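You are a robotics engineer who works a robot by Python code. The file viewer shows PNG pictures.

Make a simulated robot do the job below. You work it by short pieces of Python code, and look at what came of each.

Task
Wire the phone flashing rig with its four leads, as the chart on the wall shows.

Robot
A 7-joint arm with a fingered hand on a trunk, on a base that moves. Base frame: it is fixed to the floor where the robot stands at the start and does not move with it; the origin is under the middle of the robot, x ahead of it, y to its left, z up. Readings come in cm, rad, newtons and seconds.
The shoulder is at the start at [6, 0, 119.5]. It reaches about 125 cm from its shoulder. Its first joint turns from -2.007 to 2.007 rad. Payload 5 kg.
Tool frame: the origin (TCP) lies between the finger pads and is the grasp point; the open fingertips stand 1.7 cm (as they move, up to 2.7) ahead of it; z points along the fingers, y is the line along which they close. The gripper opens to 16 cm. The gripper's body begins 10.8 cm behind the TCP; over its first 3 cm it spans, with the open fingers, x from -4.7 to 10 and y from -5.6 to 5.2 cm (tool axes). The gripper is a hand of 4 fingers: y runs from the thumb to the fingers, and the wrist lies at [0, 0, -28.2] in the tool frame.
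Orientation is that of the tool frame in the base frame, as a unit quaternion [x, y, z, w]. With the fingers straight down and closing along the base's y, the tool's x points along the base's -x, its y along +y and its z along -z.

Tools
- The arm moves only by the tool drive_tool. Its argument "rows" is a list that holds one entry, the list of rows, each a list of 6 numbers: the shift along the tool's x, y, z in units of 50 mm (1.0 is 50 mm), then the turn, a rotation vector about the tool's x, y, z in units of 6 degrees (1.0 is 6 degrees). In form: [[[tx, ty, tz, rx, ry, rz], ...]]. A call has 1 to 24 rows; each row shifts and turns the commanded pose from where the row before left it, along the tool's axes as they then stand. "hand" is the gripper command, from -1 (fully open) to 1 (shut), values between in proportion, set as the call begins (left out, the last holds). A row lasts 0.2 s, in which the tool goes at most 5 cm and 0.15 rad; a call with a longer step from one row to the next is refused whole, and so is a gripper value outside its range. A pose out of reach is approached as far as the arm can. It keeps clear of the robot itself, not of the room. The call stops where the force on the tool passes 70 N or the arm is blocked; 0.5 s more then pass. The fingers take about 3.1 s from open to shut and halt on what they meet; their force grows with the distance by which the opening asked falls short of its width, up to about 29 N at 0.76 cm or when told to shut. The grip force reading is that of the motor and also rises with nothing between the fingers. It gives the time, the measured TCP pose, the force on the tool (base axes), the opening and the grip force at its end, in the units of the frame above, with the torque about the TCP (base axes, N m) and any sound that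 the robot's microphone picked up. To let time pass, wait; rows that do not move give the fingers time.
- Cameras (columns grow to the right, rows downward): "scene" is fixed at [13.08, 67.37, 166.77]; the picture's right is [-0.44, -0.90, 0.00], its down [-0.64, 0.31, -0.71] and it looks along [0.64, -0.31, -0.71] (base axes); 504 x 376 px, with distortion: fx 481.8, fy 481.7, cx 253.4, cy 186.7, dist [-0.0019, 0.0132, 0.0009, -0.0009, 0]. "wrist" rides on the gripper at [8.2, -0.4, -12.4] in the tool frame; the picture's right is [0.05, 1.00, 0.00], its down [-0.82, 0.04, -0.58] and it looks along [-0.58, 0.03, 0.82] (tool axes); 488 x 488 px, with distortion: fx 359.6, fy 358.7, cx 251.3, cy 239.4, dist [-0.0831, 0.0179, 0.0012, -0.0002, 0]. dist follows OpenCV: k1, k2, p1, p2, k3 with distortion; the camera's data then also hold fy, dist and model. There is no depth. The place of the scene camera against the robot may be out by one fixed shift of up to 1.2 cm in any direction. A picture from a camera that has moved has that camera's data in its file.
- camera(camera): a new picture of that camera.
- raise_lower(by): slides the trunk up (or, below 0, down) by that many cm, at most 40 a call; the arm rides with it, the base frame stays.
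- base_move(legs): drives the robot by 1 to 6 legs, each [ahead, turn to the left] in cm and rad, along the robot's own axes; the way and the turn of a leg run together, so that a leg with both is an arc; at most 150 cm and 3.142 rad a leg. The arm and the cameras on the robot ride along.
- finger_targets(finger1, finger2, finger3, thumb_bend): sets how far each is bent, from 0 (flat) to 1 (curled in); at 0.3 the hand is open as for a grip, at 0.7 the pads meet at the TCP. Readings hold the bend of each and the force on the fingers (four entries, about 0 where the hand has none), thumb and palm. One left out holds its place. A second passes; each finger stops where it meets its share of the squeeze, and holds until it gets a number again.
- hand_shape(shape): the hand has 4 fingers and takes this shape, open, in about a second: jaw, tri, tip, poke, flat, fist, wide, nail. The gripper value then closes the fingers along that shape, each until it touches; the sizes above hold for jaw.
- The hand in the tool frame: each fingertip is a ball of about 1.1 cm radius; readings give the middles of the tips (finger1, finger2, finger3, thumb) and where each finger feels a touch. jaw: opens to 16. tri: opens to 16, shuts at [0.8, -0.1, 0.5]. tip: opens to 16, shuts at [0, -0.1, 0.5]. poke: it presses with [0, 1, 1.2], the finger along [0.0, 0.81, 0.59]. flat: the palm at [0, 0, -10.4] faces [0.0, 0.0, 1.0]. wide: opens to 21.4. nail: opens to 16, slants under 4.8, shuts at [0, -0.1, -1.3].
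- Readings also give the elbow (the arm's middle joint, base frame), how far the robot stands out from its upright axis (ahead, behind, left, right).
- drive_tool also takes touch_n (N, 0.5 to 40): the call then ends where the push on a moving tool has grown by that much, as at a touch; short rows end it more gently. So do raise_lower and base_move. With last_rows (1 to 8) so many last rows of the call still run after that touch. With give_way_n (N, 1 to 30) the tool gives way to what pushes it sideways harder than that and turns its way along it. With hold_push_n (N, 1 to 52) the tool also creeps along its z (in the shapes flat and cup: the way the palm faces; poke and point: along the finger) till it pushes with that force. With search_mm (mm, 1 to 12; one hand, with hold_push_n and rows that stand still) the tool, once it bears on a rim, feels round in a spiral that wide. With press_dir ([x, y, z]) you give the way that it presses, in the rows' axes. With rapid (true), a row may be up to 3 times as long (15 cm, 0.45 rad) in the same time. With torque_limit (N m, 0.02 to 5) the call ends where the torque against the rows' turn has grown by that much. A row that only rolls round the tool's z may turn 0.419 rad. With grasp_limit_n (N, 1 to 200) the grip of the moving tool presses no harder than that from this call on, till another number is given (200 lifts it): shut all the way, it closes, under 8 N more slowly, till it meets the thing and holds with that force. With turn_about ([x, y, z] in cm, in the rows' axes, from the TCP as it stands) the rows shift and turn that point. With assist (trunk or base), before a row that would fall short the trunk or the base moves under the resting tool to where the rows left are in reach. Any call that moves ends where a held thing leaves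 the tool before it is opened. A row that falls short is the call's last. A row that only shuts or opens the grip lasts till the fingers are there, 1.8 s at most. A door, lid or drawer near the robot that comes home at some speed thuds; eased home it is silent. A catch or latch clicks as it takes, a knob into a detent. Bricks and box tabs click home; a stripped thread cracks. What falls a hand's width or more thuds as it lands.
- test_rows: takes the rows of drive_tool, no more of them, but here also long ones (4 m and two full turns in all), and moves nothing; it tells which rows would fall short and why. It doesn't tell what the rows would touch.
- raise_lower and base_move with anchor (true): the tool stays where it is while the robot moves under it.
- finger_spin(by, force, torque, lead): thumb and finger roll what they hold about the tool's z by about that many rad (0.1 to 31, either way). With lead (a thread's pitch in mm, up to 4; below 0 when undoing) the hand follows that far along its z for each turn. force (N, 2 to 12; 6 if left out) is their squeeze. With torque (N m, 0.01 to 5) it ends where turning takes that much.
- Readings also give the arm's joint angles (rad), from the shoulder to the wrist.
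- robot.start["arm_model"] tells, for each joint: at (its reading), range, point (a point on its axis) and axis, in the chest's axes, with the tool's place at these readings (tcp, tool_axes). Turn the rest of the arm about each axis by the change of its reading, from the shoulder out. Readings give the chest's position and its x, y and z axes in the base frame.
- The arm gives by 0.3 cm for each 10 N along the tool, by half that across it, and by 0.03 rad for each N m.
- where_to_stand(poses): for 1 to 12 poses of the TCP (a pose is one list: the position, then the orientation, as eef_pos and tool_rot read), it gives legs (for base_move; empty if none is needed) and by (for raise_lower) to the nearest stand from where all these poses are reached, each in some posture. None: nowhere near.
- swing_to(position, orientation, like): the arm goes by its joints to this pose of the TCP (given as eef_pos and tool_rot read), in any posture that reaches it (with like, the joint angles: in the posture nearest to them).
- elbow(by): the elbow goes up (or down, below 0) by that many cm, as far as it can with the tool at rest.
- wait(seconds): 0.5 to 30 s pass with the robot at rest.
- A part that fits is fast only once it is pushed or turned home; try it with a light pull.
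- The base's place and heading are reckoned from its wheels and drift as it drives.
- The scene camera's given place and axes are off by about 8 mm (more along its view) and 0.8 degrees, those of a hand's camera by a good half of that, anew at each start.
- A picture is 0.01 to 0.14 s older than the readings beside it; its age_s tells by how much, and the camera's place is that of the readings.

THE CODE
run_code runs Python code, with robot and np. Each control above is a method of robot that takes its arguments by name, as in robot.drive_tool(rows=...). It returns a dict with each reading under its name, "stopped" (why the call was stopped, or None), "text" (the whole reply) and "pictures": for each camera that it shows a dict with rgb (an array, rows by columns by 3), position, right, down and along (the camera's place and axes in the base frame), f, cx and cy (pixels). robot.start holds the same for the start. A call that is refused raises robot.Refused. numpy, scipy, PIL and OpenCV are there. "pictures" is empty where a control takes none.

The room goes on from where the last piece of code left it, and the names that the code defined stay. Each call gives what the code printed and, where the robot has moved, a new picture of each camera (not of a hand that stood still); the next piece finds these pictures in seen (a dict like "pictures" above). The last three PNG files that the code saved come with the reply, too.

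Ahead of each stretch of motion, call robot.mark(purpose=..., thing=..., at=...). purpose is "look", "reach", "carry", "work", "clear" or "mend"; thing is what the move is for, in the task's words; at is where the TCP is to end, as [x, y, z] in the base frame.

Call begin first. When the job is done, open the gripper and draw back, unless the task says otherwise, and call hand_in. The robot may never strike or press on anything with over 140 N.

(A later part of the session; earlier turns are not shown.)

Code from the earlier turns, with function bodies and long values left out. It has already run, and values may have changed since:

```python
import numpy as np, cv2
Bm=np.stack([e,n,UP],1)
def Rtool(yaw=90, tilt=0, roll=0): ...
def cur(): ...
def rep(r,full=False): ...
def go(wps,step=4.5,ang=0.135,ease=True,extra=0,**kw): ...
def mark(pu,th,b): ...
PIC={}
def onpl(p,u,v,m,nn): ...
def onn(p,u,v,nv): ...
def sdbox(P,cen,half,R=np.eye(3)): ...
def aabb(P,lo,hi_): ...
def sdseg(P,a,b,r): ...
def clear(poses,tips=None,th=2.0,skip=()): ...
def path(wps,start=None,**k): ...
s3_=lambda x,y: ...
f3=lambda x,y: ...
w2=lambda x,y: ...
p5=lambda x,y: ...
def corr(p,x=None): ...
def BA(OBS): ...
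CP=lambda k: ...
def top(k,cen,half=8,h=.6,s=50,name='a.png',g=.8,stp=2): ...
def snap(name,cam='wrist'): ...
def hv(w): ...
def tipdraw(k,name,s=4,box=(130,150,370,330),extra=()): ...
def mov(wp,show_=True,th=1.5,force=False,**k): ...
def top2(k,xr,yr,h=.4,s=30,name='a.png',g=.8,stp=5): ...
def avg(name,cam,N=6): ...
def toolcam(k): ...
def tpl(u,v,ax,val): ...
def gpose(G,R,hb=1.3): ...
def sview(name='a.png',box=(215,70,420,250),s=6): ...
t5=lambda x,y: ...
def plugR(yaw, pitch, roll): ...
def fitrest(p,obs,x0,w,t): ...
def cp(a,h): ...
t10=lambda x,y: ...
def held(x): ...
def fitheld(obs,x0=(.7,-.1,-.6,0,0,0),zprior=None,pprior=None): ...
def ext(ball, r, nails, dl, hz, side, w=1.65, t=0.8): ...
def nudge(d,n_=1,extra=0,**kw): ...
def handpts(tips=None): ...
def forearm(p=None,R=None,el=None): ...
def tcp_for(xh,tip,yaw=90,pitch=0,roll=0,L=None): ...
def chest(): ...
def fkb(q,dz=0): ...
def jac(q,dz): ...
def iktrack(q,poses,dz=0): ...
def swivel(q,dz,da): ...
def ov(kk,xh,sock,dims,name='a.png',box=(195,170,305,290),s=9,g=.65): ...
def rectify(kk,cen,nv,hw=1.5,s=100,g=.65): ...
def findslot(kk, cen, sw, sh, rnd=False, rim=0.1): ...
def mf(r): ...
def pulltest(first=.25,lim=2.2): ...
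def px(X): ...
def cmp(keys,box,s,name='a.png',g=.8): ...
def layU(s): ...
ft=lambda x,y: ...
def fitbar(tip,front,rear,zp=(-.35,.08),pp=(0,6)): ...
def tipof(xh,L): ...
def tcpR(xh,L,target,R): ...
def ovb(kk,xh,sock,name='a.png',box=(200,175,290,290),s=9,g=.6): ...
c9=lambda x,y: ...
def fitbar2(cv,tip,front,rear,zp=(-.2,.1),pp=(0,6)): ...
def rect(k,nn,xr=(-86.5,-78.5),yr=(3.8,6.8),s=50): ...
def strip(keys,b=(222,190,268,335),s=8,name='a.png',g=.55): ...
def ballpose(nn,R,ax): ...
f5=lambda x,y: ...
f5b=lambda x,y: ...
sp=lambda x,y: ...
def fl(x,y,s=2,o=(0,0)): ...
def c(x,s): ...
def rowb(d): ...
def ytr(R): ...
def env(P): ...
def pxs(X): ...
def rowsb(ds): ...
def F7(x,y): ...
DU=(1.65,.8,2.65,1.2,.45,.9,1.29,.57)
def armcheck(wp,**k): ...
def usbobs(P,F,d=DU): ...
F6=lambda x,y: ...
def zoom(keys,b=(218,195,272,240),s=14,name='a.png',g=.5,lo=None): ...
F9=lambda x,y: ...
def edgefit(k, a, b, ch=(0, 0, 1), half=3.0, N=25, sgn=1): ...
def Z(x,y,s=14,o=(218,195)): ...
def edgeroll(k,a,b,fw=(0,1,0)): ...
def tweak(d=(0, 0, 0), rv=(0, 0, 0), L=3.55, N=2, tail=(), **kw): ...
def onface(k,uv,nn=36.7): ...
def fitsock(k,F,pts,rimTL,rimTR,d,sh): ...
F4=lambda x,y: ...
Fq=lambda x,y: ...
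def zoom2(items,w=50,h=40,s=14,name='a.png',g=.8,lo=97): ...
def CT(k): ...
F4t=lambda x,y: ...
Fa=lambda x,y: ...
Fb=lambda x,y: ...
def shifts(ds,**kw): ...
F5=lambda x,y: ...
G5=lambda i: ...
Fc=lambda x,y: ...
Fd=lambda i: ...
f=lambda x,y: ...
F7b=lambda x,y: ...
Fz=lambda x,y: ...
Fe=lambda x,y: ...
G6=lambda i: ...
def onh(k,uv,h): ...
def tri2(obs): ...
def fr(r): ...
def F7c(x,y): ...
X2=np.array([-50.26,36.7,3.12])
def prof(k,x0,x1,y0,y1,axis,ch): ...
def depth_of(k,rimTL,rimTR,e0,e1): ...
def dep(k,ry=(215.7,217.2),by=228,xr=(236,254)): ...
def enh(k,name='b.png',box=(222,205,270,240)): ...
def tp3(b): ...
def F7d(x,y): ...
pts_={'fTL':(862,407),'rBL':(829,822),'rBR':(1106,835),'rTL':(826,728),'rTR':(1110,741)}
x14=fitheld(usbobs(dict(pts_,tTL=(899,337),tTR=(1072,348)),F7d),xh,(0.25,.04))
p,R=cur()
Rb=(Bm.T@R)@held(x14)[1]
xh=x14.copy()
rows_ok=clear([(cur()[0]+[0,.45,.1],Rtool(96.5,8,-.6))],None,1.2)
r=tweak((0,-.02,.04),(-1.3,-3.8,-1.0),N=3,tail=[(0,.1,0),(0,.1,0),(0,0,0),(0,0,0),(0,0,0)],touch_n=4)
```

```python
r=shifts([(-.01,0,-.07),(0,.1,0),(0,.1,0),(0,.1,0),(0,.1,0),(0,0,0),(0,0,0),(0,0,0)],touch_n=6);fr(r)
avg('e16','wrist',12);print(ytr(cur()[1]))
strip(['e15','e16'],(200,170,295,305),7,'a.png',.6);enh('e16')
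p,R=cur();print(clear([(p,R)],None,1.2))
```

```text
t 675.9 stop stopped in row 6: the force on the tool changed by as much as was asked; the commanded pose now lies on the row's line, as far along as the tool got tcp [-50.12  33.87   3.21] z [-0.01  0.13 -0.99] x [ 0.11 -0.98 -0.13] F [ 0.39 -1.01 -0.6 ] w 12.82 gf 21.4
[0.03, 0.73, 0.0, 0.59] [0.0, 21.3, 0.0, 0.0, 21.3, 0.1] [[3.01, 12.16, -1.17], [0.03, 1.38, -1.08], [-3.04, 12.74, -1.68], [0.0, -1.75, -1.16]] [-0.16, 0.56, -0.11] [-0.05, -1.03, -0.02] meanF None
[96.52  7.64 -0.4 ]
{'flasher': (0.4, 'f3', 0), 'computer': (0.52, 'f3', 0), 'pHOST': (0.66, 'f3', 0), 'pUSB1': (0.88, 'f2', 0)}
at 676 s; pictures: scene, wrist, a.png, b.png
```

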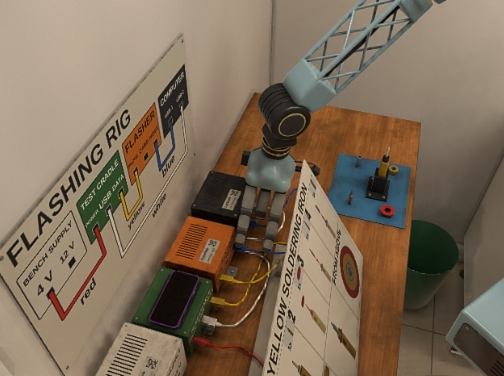

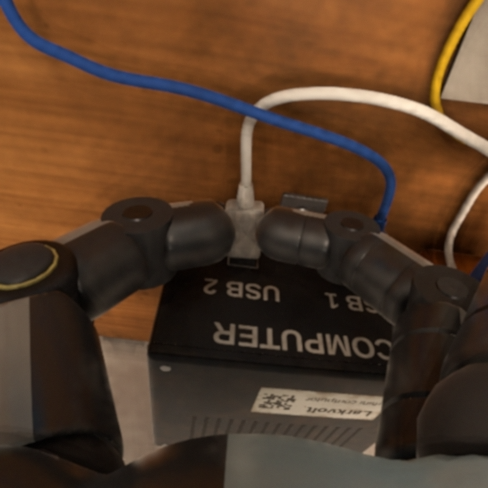

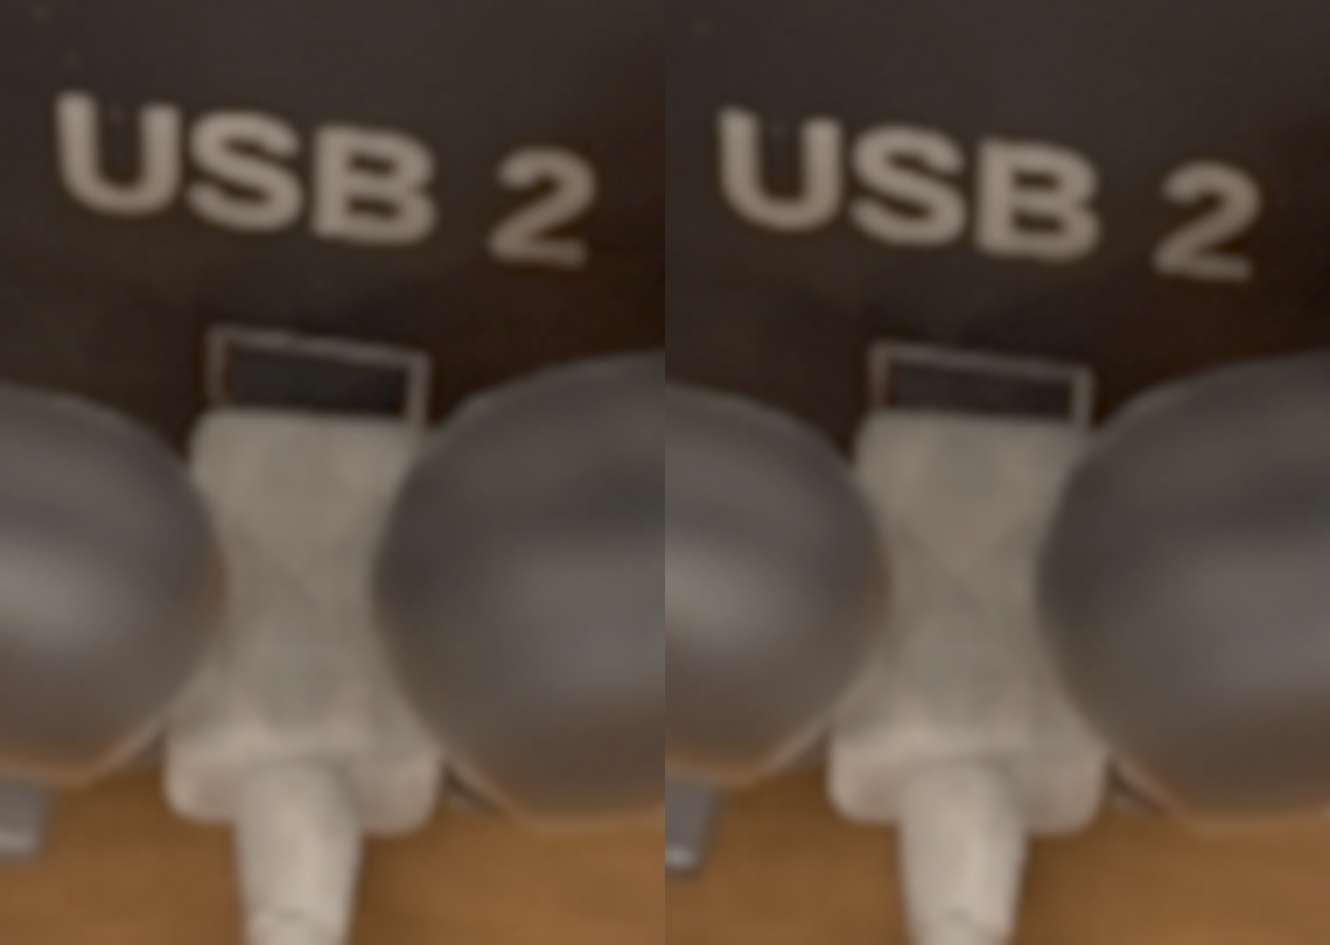

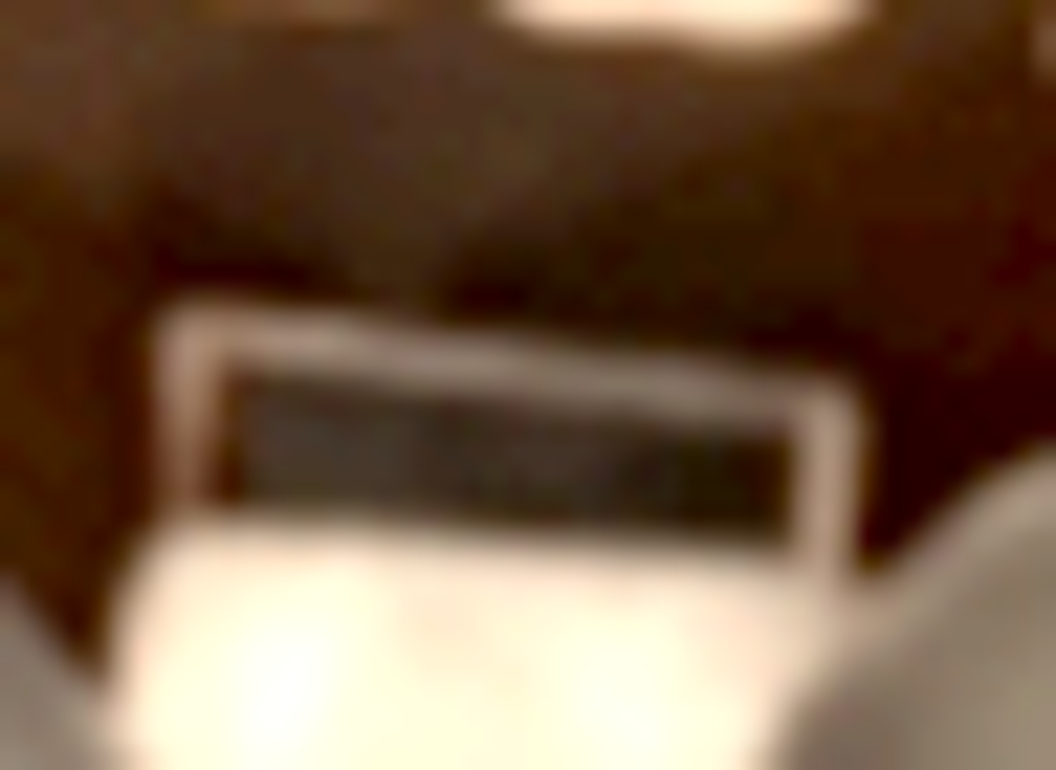

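```python
dep('e16',(218.7,221),229.3)
r=shifts([(-.02,.1,0),(-.01,.1,0),(0,.1,0),(0,.08,0),(0,0,0),(0,0,0),(0,0,0)],touch_n=9);fr(r)
avg('e17','wrist',12);print(ytr(cur()[1]))
strip(['e16','e17'],(200,170,295,305),7,'a.png',.6);enh('e17')
p,R=cur();print(clear([(p,R)],None,1.2))
```

```text
[236.01 228.79] [253.99 230.02] [235.98 218.88] [253.99 221.08] roll -1.7482105045173106
e16 slot [-50.26  36.7    3.12] depth if low/centred/high [np.float64(0.31), np.float64(0.25), np.float64(0.19)]
t 677.5 stop stopped in row 5: the force on the tool changed by as much as was asked; the commanded pose now lies on the row's line, as far along as the tool got tcp [-50.1   33.92   3.31] z [-0.01  0.13 -0.99] x [ 0.11 -0.98 -0.13] F [ 0.44 -1.5  -0.2 ] w 12.82 gf 21.4
[0.03, 0.73, 0.0, 0.59] [0.1, 21.2, 0.0, 0.0, 21.5, 0.1] [[3.01, 12.16, -1.17], [0.03, 1.38, -1.08], [-3.04, 12.74, -1.68], [0.0, -1.75, -1.16]] [-0.09, 0.58, -0.14] [-0.1, -1.05, -0.05] meanF None
[96.52  7.64 -0.4 ]
{'flasher': (0.35, 'f3', 0), 'computer': (0.47, 'f3', 0), 'pHOST': (0.76, 'f3', 0), 'pUSB1': (0.94, 'f2', 0)}
at 678 s; pictures: scene, wrist, a.png, b.png
```

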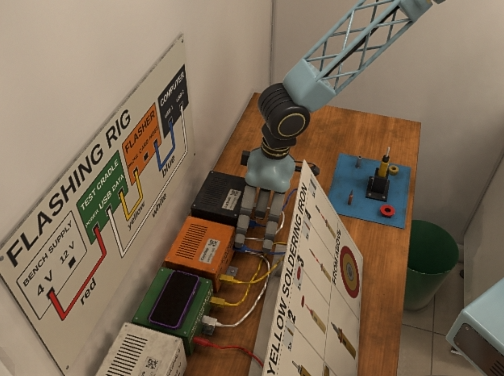

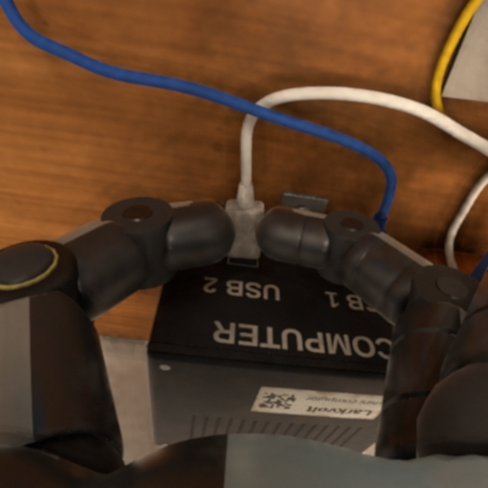

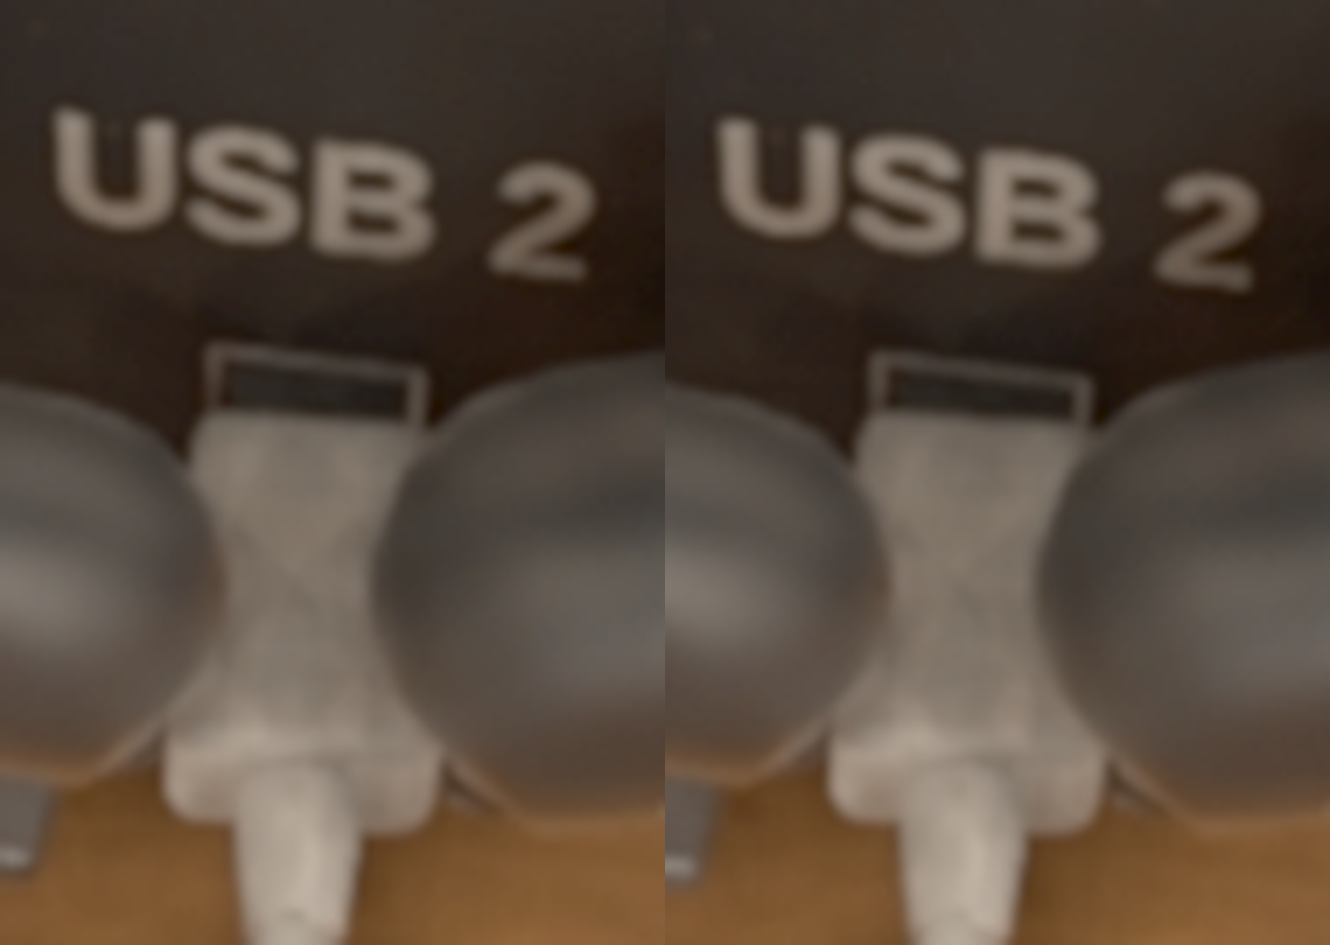

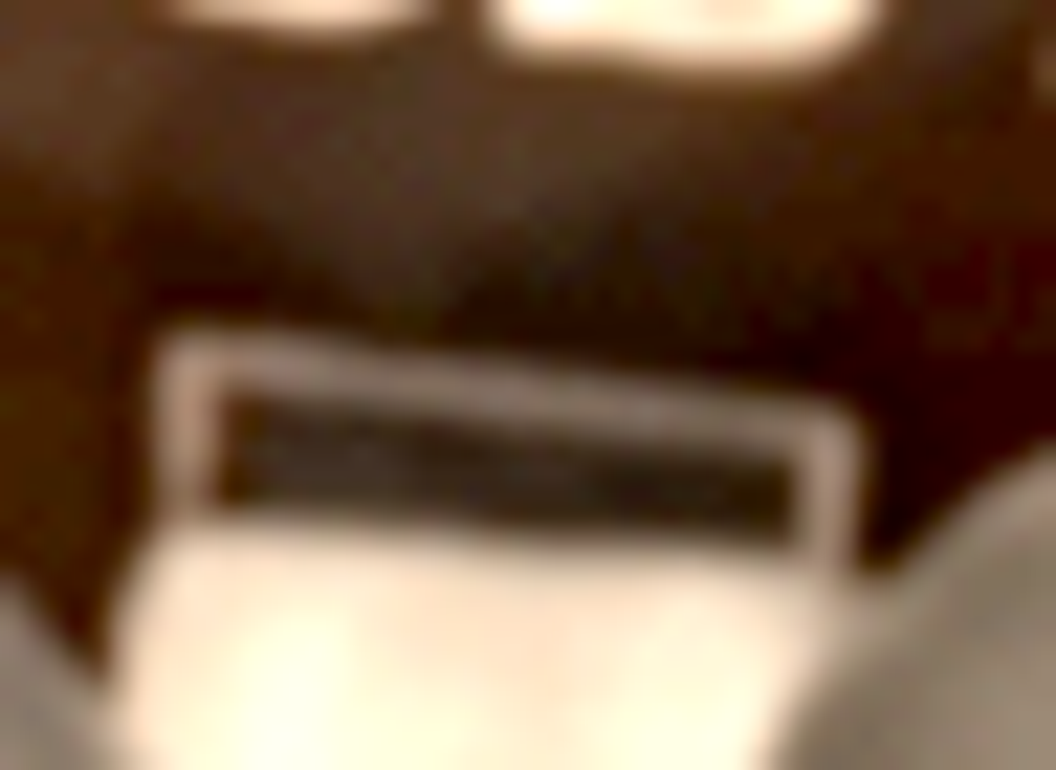

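```python
dep('e17',(220,222.3),229.3)
r=rep(robot.drive_tool(rows=[[[0.]*6]*2],hand=hv(2.4)));fr(r)
avg('e18','wrist',12)
strip(['e17','e18'],(190,170,300,335),6,'a.png',.6);enh('e18')
```

```text
[236.01 228.83] [254.   229.98] [235.98 220.12] [254.01 222.24] roll -1.3149434687089796
e17 slot [-50.38  36.7    2.89] depth if low/centred/high [np.float64(0.38), np.float64(0.32), np.float64(0.26)]
t 678.5 stop None tcp [-50.1   33.97   3.28] z [-0.01  0.13 -0.99] x [ 0.11 -0.98 -0.13] F [-0.13  0.43 -0.4 ] w 2.46 gf 0.1
[0.02, 0.69, 0.01, 0.54] [0.0, 0.0, 0.0, 0.1, 0.0, 0.0] [[3.0, 12.54, -1.42], [-0.02, 2.27, -1.15], [-3.05, 12.52, -1.57], [-0.02, -2.58, -1.4]] None None meanF [ 0.31 -0.37  0.27]
at 678 s; pictures: scene, wrist, a.png, b.png
```

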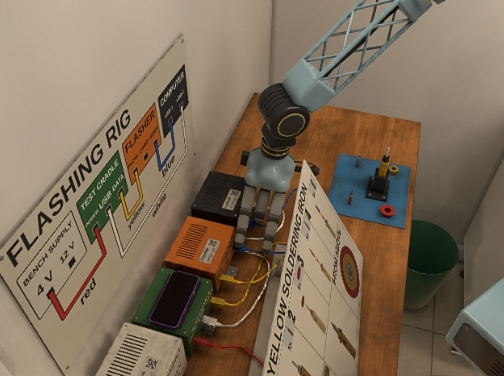

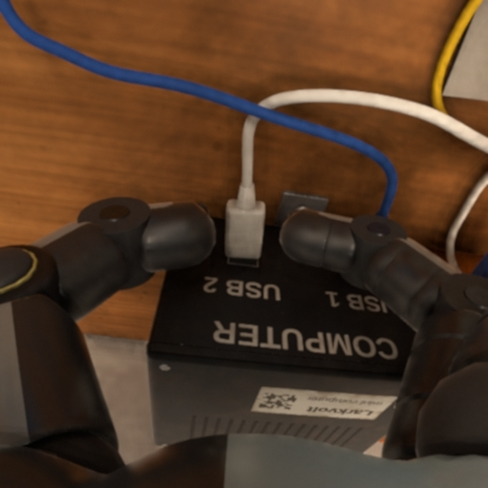

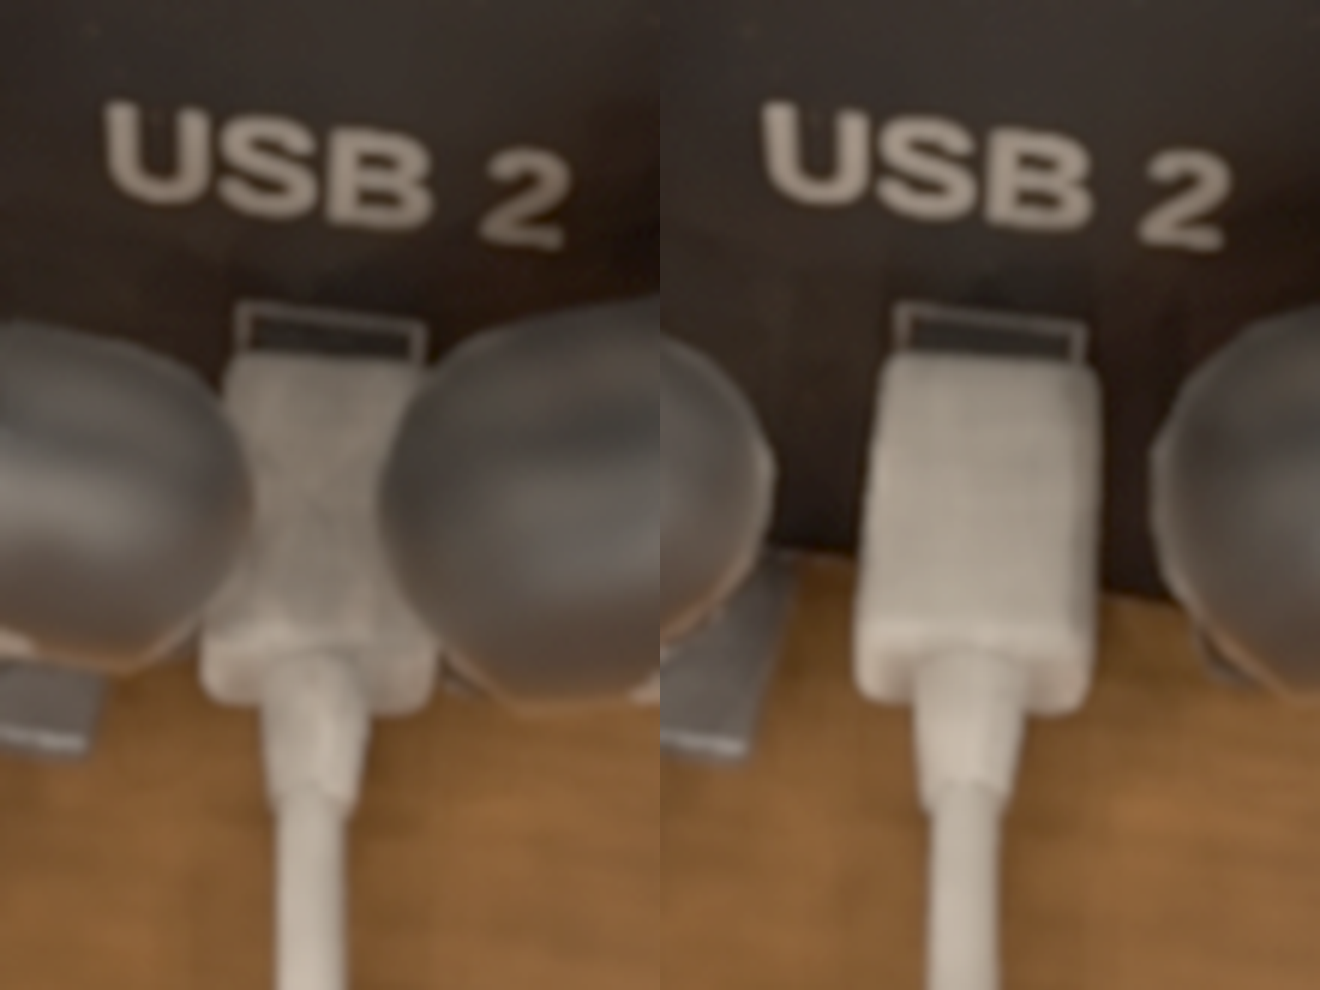

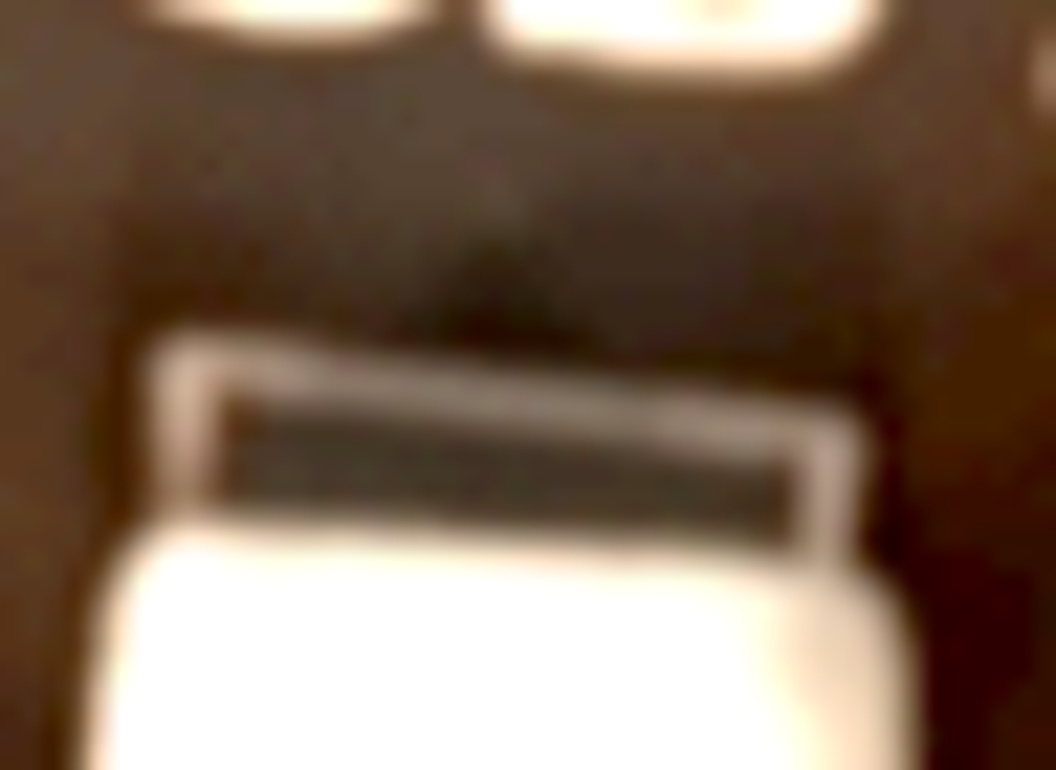

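```python
pts_={'fTL':(885,352),'fTR':(1090,364),'rTL':(855,622),'rTR':(1090,636),'rBL':(855,698),'rBR':(1088,714)}
S_,o__,R__=fitsock('e18',F6,pts_,(894,300),(1086,324),DU,.57)
p,R=cur();print(p,ytr(R))
for k in('c14','c15','c16','c17','c18','c19','c20'): print(k,PIC[k]['tcp'][0],ytr(PIC[k]['tcp'][1]))
strip(['c14','c15','c16','c17','c18','c19','c20'],(205,150,295,310),3,'a.png',.65)
print(onface('e18',F6(894,300)),onface('e18',F6(1086,324)))
```

```text
slot [-50.4   36.7    2.85] yaw,pitch,gap [96.63  0.21  0.52  0.   -0.  ] rear [-50.03  33.55   2.84] rms 0.5993691192747435
[-50.1   33.97   3.28] [96.52  7.64 -0.4 ]
c14 [-55.78  34.45   3.39] [98.16  9.63  6.25]
c15 [-55.78  32.67   1.71] [96.4   4.89 17.02]
c16 [-56.23  32.54   1.71] [96.05  4.89 17.14]
c17 [-56.1   32.84   1.68] [96.17  5.01 17.08]
c18 [-56.58  32.76   1.79] [93.52  4.92 17.31]
c19 [-56.44  32.93   1.67] [93.48  4.96 17.4 ]
c20 [-56.47  32.89   1.88] [93.75  4.81 17.25]
[-51.15  36.7    3.25] [-49.65  36.7    3.25]
at 678 s; pictures: a.png
```

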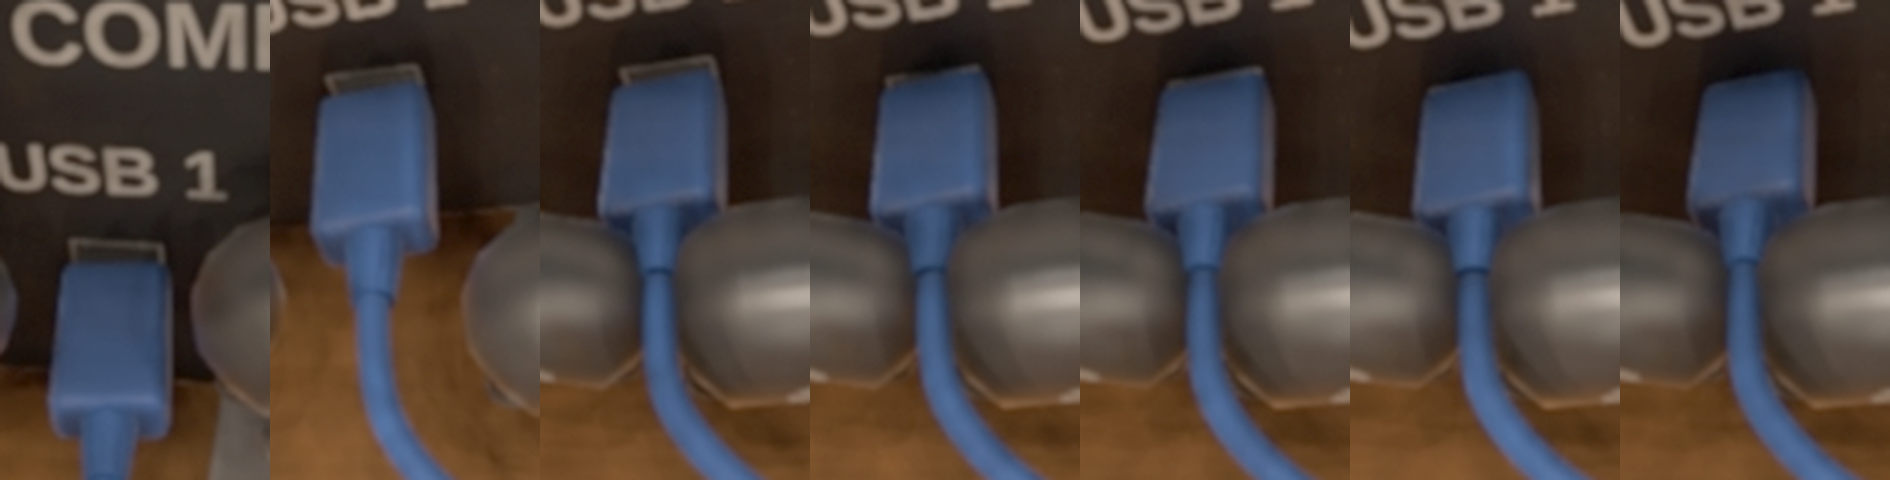

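```python
ax_=np.array([-49.92,0,2.93])
def bp(nn,h,R,ee): return (ballpose(nn,R,[ee,0,h]),R)
wp=[bp(33.15,4.1,Rtool(96.3,6.5,7),-49.98),bp(32.6,3.45,Rtool(96,5.5,13),-49.93),bp(32.48,2.95,Rtool(95.5,5,17),-49.92)]
P_=path(wp,step=1.0,ang=.07);print(len(P_),clear(P_,None,1.5))
nm,S=handpts();oo=np.array([-50.03,33.47,2.93]);Rq=plugR(96.6,0,0);mn=[]
for p_,R_ in P_:
    Q=(p_+S[:,:3]@(Bm.T@R_).T-oo)@Rq;d=aabb(Q,(0,-.825,-.4),(2.65,.825,.4))-S[:,3];mn.append(round(float(d.min()),2))
print(mn)
print(clear([(wp[-1][0]+[-.45,.7,0],Rtool(93.5,5,17))],tp3(.2),1.5),clear([(wp[-1][0]+[-.45,.7,0],Rtool(93.5,5,17))],tp3(0),1.5),clear([wp[-1]],tp3(.2),1.5))
if min(mn)>.2:
    r=go(wp,step=1.0,ang=.07,touch_n=3);fr(r)
    avg('e19','wrist',10)
    strip(['c15','e19'],(190,150,300,315),6,'a.png',.6)
```

```text
19 {'flasher': (0.25, 'f3', 0), 'computer': (0.34, 'f3', 0), 'pHOST': (0.62, 'f3', 0), 'pUSB1': (0.6, 'f2', 0), 'table': (1.16, 'th', 18)}
[0.72, 0.73, 0.74, 0.76, 0.76, 0.71, 0.64, 0.59, 0.54, 0.51, 0.51, 0.52, 0.56, 0.58, 0.6, 0.63, 0.63, 0.63, 0.64]
{'flasher': (-0.05, 'f3', 0), 'computer': (-0.02, 'f3', 0), 'table': (1.24, 'th', 0), 'pHOST': (0.79, 'f3', 0), 'pUSB1': (0.76, 'f2', 0)} {'flasher': (0.22, 'f3', 0), 'computer': (0.29, 'f3', 0), 'table': (1.24, 'th', 0), 'pUSB1': (0.76, 'f2', 0)} {'flasher': (1.0, 'f3', 0), 'computer': (0.94, 'f3', 0), 'table': (1.24, 'th', 0), 'pHOST': (1.06, 'f3', 0), 'pUSB1': (1.44, 'f2', 0)}
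t 680.2 stop None tcp [-50.35  32.53   1.8 ] z [-0.3   0.05 -0.95] x [ 0.08 -0.99 -0.08] F [0.82 1.03 0.1 ] w 2.43 gf 0.0
[0.02, 0.69, 0.01, 0.55] [0.1, 0.0, 0.0, 0.1, 0.1, 0.0] [[3.0, 12.54, -1.42], [-0.02, 2.27, -1.15], [-3.05, 12.52, -1.57], [-0.02, -2.58, -1.4]] None None meanF None
at 680 s; pictures: scene, wrist, a.png
```

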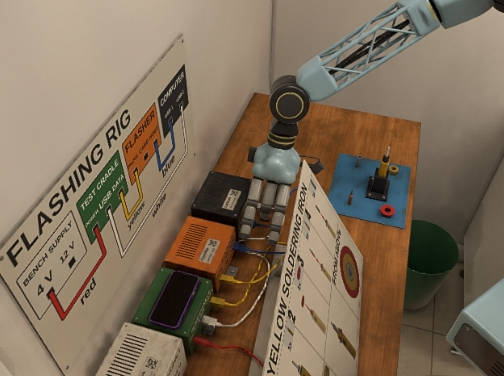

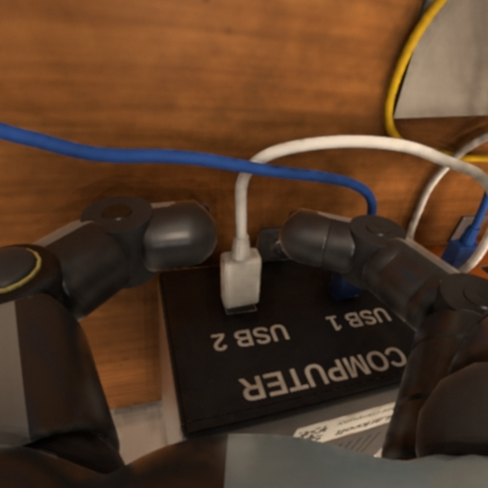

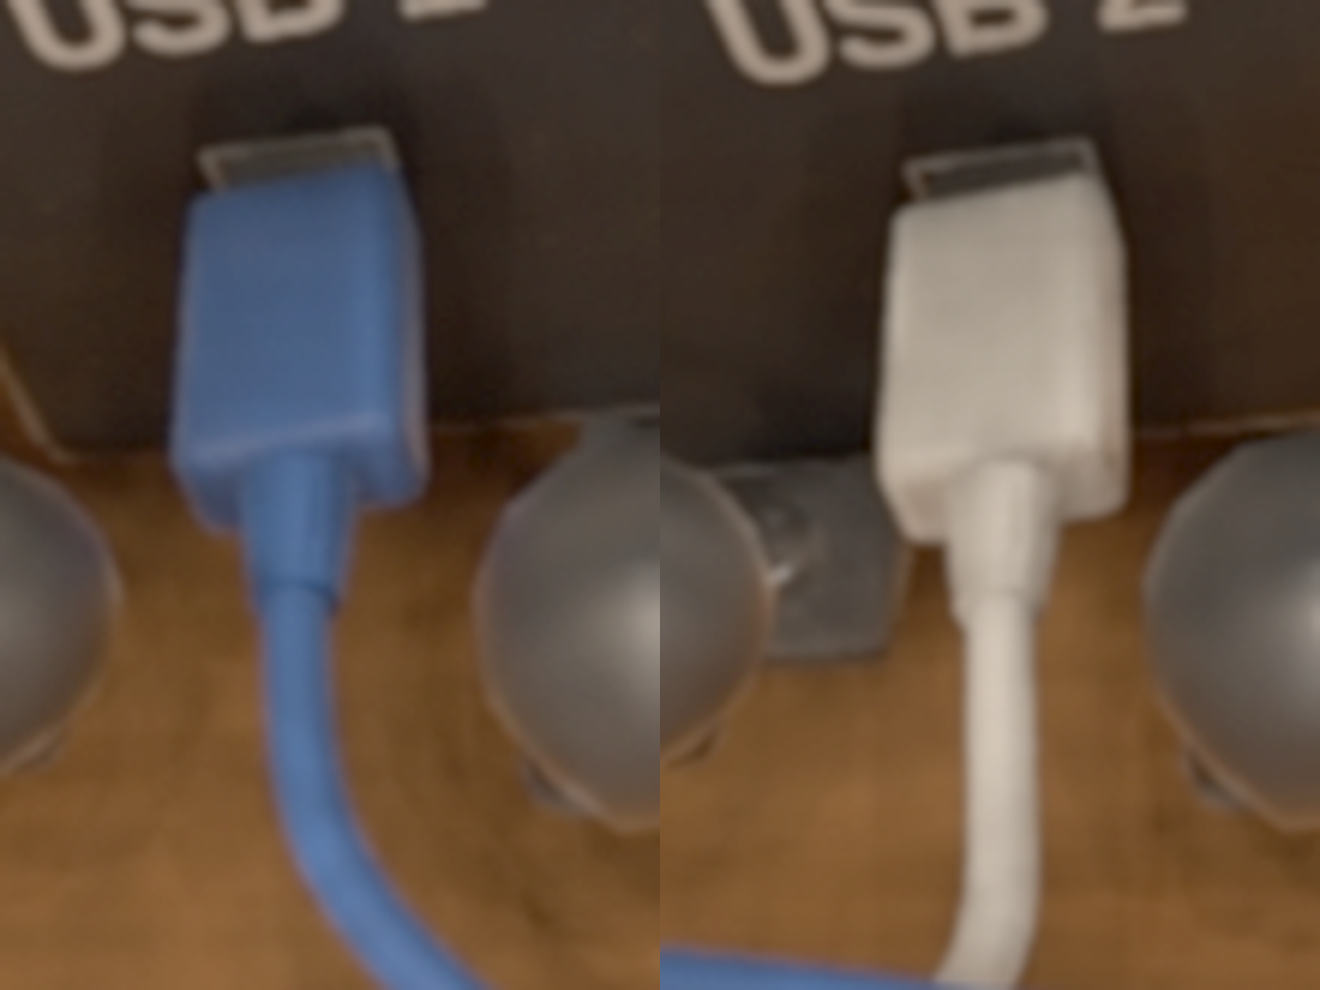

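```python
r=rep(robot.drive_tool(rows=[[[0.]*6]*4],hand=1,grasp_limit_n=14));fr(r)
r=rep(robot.finger_targets(finger1=0,finger3=0));fr(r)
avg('e20','wrist',10)
strip(['c16','e20'],(190,150,300,315),6,'a.png',.6)
```

```text
t 682.5 stop None tcp [-50.54  32.43   1.91] z [-0.3   0.05 -0.95] x [ 0.07 -0.99 -0.08] F [ 1.67 -2.54 -0.5 ] w 0.0 gf 13.8
[0.22, 0.75, 0.18, 0.86] [0.1, 9.2, 0.0, 0.1, 11.3, 0.0] [[3.0, 9.99, 0.2], [0.06, 0.81, -1.25], [-3.02, 10.45, 0.1], [0.0, -1.49, -1.39]] [-0.06, -0.01, -1.46] [-0.35, -0.71, -1.34] meanF [ 0.67 -0.93 -0.01]
t 683.7 stop None tcp [-50.55  32.43   1.91] z [-0.3   0.06 -0.95] x [ 0.07 -0.99 -0.08] F [ 1.95 -2.55  0.2 ] w 11.94 gf 9.8
[0.1, 0.75, 0.1, 0.86] [0.0, 9.3, 0.0, 0.1, 11.5, 0.1] [[2.98, 11.56, -0.72], [0.06, 0.81, -1.25], [-3.05, 11.47, -0.67], [0.0, -1.49, -1.39]] [-0.07, 0.06, -1.4] [-0.37, -0.66, -1.42] meanF [ 1.32 -2.1   0.05]
at 684 s; pictures: scene, wrist, a.png
```

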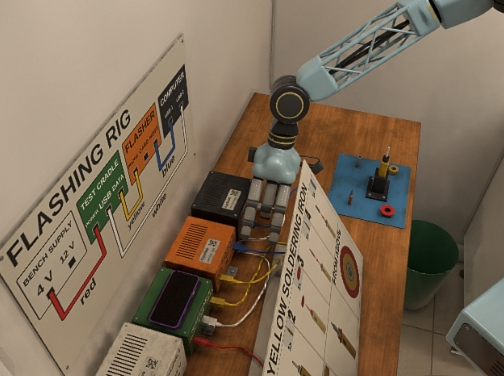

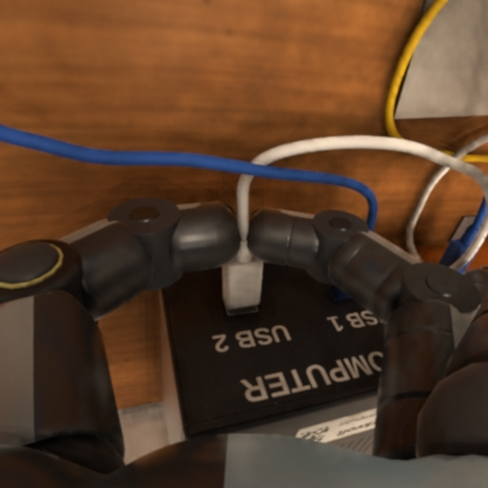

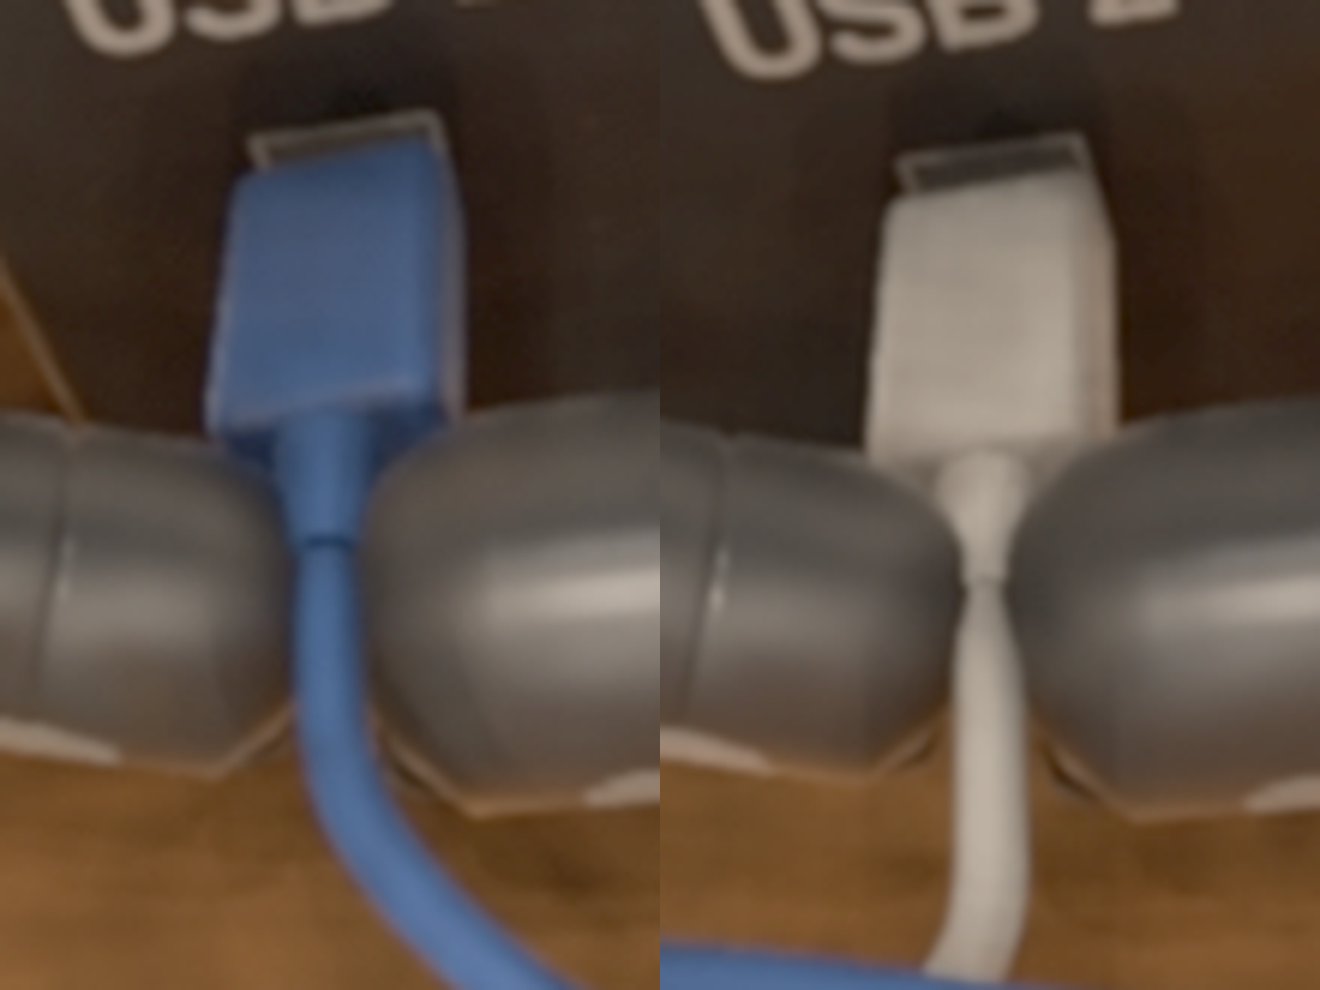

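```python
p,R=cur();y0,t0,r0=ytr(R);bc=p+(Bm.T@R)@[0,-.3,-1.3]
R1=Rtool(y0-1.2,t0,r0);p1=bc+[-.42,.1,0]-(Bm.T@R1)@[0,-.3,-1.3]
print(clear([(p1+[0,.7,0],R1)],None,1.5))
r=go([(p1,R1)],step=.15,ang=.01,ease=False,extra=3,touch_n=7);fr(r)
avg('e21','wrist',10)
strip(['c18','e21'],(190,150,300,315),6,'a.png',.6)
```

```text
{'flasher': (0.18, 'f3', 0), 'computer': (0.15, 'f3', 0), 'pUSB1': (1.16, 'f2', 0)}
t 685.1 stop None tcp [-50.86  32.35   1.83] z [-0.3   0.06 -0.95] x [ 0.05 -1.   -0.08] F [ 3.26 -5.29  0.  ] w 12.23 gf 12.8
[0.07, 0.75, 0.07, 0.86] [0.0, 8.9, 0.0, 0.0, 15.7, 0.0] [[2.97, 11.84, -0.98], [0.06, 0.81, -1.25], [-3.0, 11.83, -0.9], [0.0, -1.49, -1.39]] [-0.08, 0.09, -1.36] [-0.49, -0.8, -1.38] meanF [ 3.39 -5.42 -0.12]
at 685 s; pictures: scene, wrist, a.png
```

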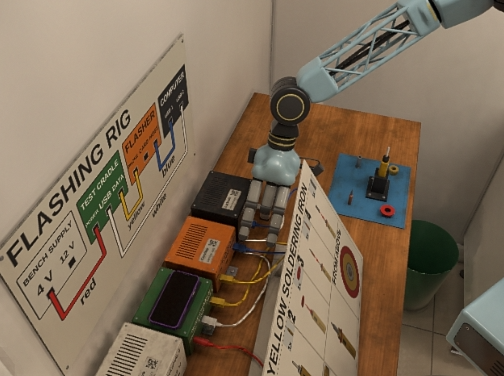

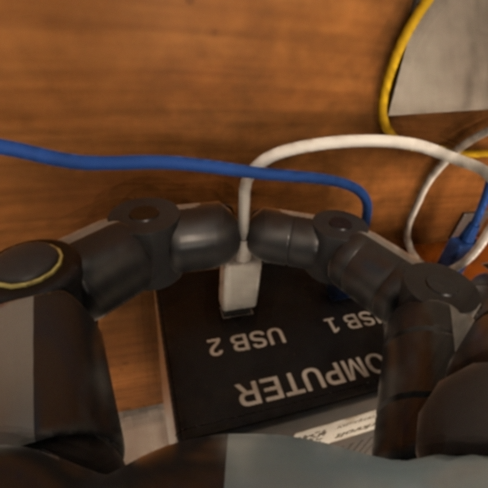

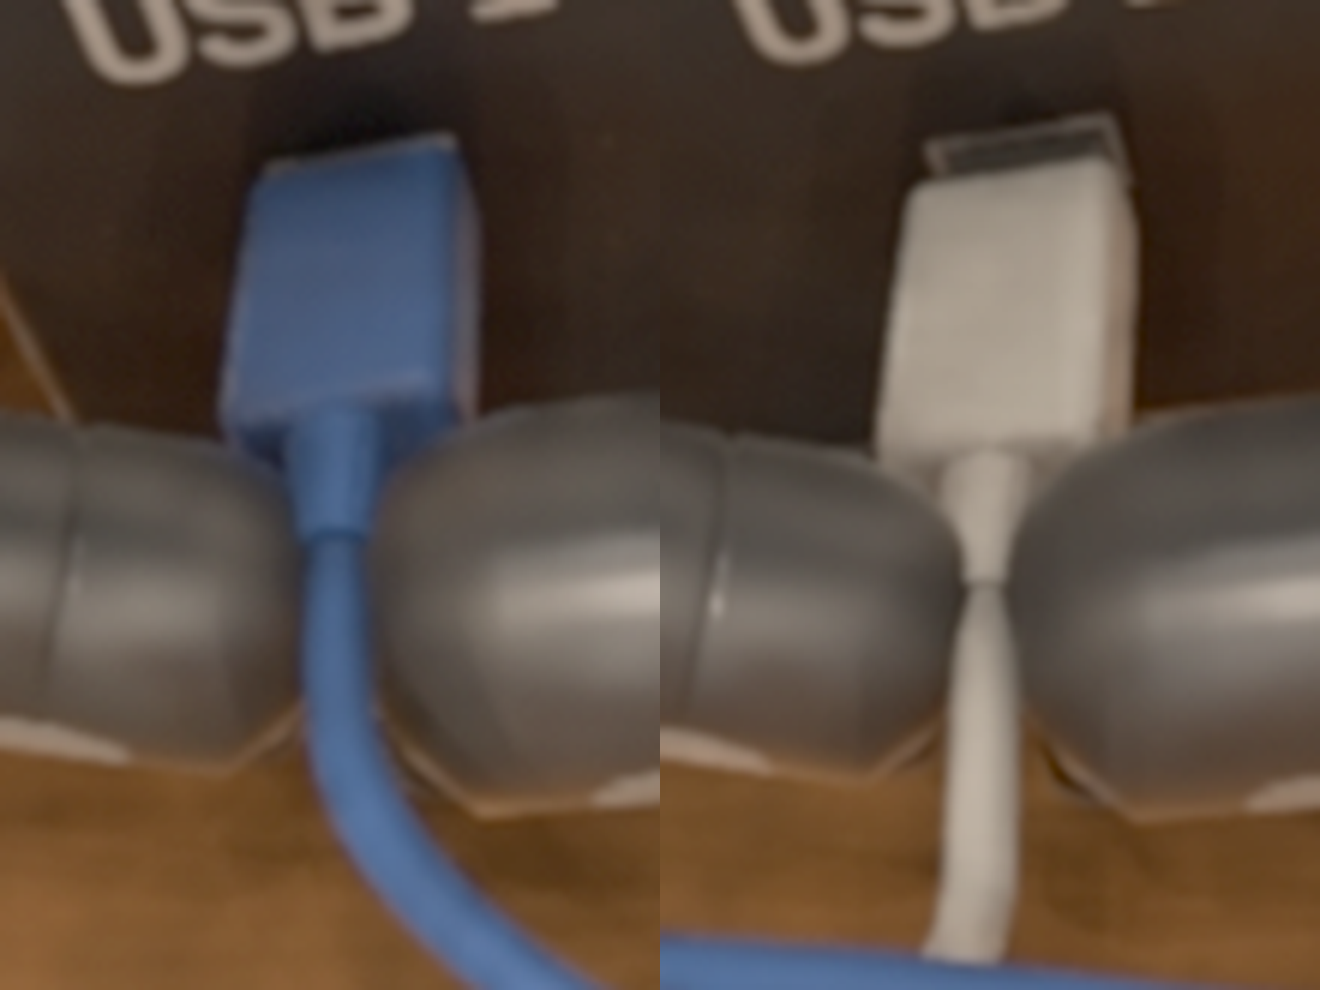

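```python
def G6b(x,y): return (487-(190+(x-660+.5)/6-.5),487-(150+(y+.5)/6-.5))
for k,P_,tl,tr in(('e19',{'fTL':(897,208),'fTR':(1096,171),'rTL':(876,478),'rBL':(908,545),'rBR':(1130,510)},(903,159),(1091,138)),
                  ('e20',{'fTL':(887,198),'fTR':(1084,166),'rTL':(865,462)},(895,156),(1081,132)),
                  ('e21',{'fTL':(911,188),'fTR':(1103,155),'rTL':(876,455)},(922,141),(1113,112))):
    fitsock(k,G6b,P_,tl,tr,DU,.57)
for k,L_ in(('e19',((895,215),(877,460))),('e20',((885,210),(866,440))),('e21',((907,200),(878,440)))):
    a=np.array([190+(L_[0][0]-660)/6,150+L_[0][1]/6]);b=np.array([190+(L_[1][0]-660)/6,150+L_[1][1]/6])
    a,b,s_=edgefit(k,a,b,(1,1,1),2.5,25,-1);A=onh(k,487-a,3.4);B=onh(k,487-b,3.4);print(k,'left edge heading',np.degrees(np.arctan2(*(A-B)[[1,0]])),ytr(PIC[k]['tcp'][1]))
    a=np.array([190+(L_[0][0]+25-660)/6,150+(L_[0][1]-15)/6]);b=a+[26,-4.5]
    a,b,s_=edgefit(k,a,b,(1,1,1),2.5,25,1);A=onh(k,487-a,3.4);B=onh(k,487-b,3.4);print('   front edge normal',90+np.degrees(np.arctan2(*(B-A)[[1,0]])),s_)
for k,L_ in(('c18',((253,190),(224,400))),):
    a=np.array([190+(L_[0][0])/6,150+L_[0][1]/6]);b=np.array([190+(L_[1][0])/6,150+L_[1][1]/6])
    a,b,s_=edgefit(k,a,b,(0,0,1),2.5,25,-1);A=onh(k,487-a,3.4);B=onh(k,487-b,3.4);print(k,'left edge heading',np.degrees(np.arctan2(*(A-B)[[1,0]])))
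```

```text
slot [-50.34  36.7    3.07] yaw,pitch,gap [95.86  3.73  0.39 -0.   -0.01] rear [-50.03  33.68   2.86] rms 0.7036606385043651
slot [-50.45  36.7    2.94] yaw,pitch,gap [95.93  2.84  0.4  -0.   -0.01] rear [-50.14  33.67   2.78] rms 0.7749974753788548
slot [-50.4   36.7    3.02] yaw,pitch,gap [92.26  2.95  0.47 -0.02 -0.  ] rear [-50.3   33.59   2.86] rms 1.0648279496621655
e19 left edge heading 97.12193318284602 [95.78  4.85 17.15]
   front edge normal 95.07928550804986 0.04924796721778755
e20 left edge heading 96.20204971606266 [95.52  4.81 17.16]
   front edge normal 93.09204973645267 0.04240237949224574
e21 left edge heading 92.6154841061806 [94.22  4.77 17.26]
   front edge normal 90.42236723633434 0.06293151767683323
c18 left edge heading 91.24675968176487
at 685 s; pictures: none, as the robot has not moved
```

```python
r=shifts([(-.05,.12,0.01),(-.04,.12,0.01),(0,.12,0),(0,.12,0),(0,.1,0),(0,0,0),(0,0,0),(0,0,0)],touch_n=10);fr(r);print([l for l in r['text'].split('\n') if 'hear' in l or 'sound' in l])
avg('e22','wrist',10)
strip(['c19','e22'],(190,150,300,315),6,'a.png',.6)
p,R=cur();print(clear([(p,R)],None,1.2))
```

```text
t 686.9 stop None tcp [-51.    32.98   1.66] z [-0.3   0.06 -0.95] x [ 0.05 -1.   -0.08] F [  3.48 -10.82  -1.2 ] w 13.05 gf 11.9
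heard snap
[0.01, 0.75, 0.07, 0.59] [0.1, 8.0, 0.0, 0.1, 15.6, 0.1] [[3.03, 12.6, -1.58], [-0.02, 0.57, -1.27], [-3.05, 11.71, -0.81], [0.06, -1.61, -1.45]] [-0.13, -0.04, -1.33] [-0.64, -1.05, -1.36] meanF [  3.15 -10.06   0.32]
['heard: snap']
{'flasher': (0.42, 'f3', 0), 'computer': (0.4, 'f3', 0)}
at 687 s; pictures: scene, wrist, a.png
```

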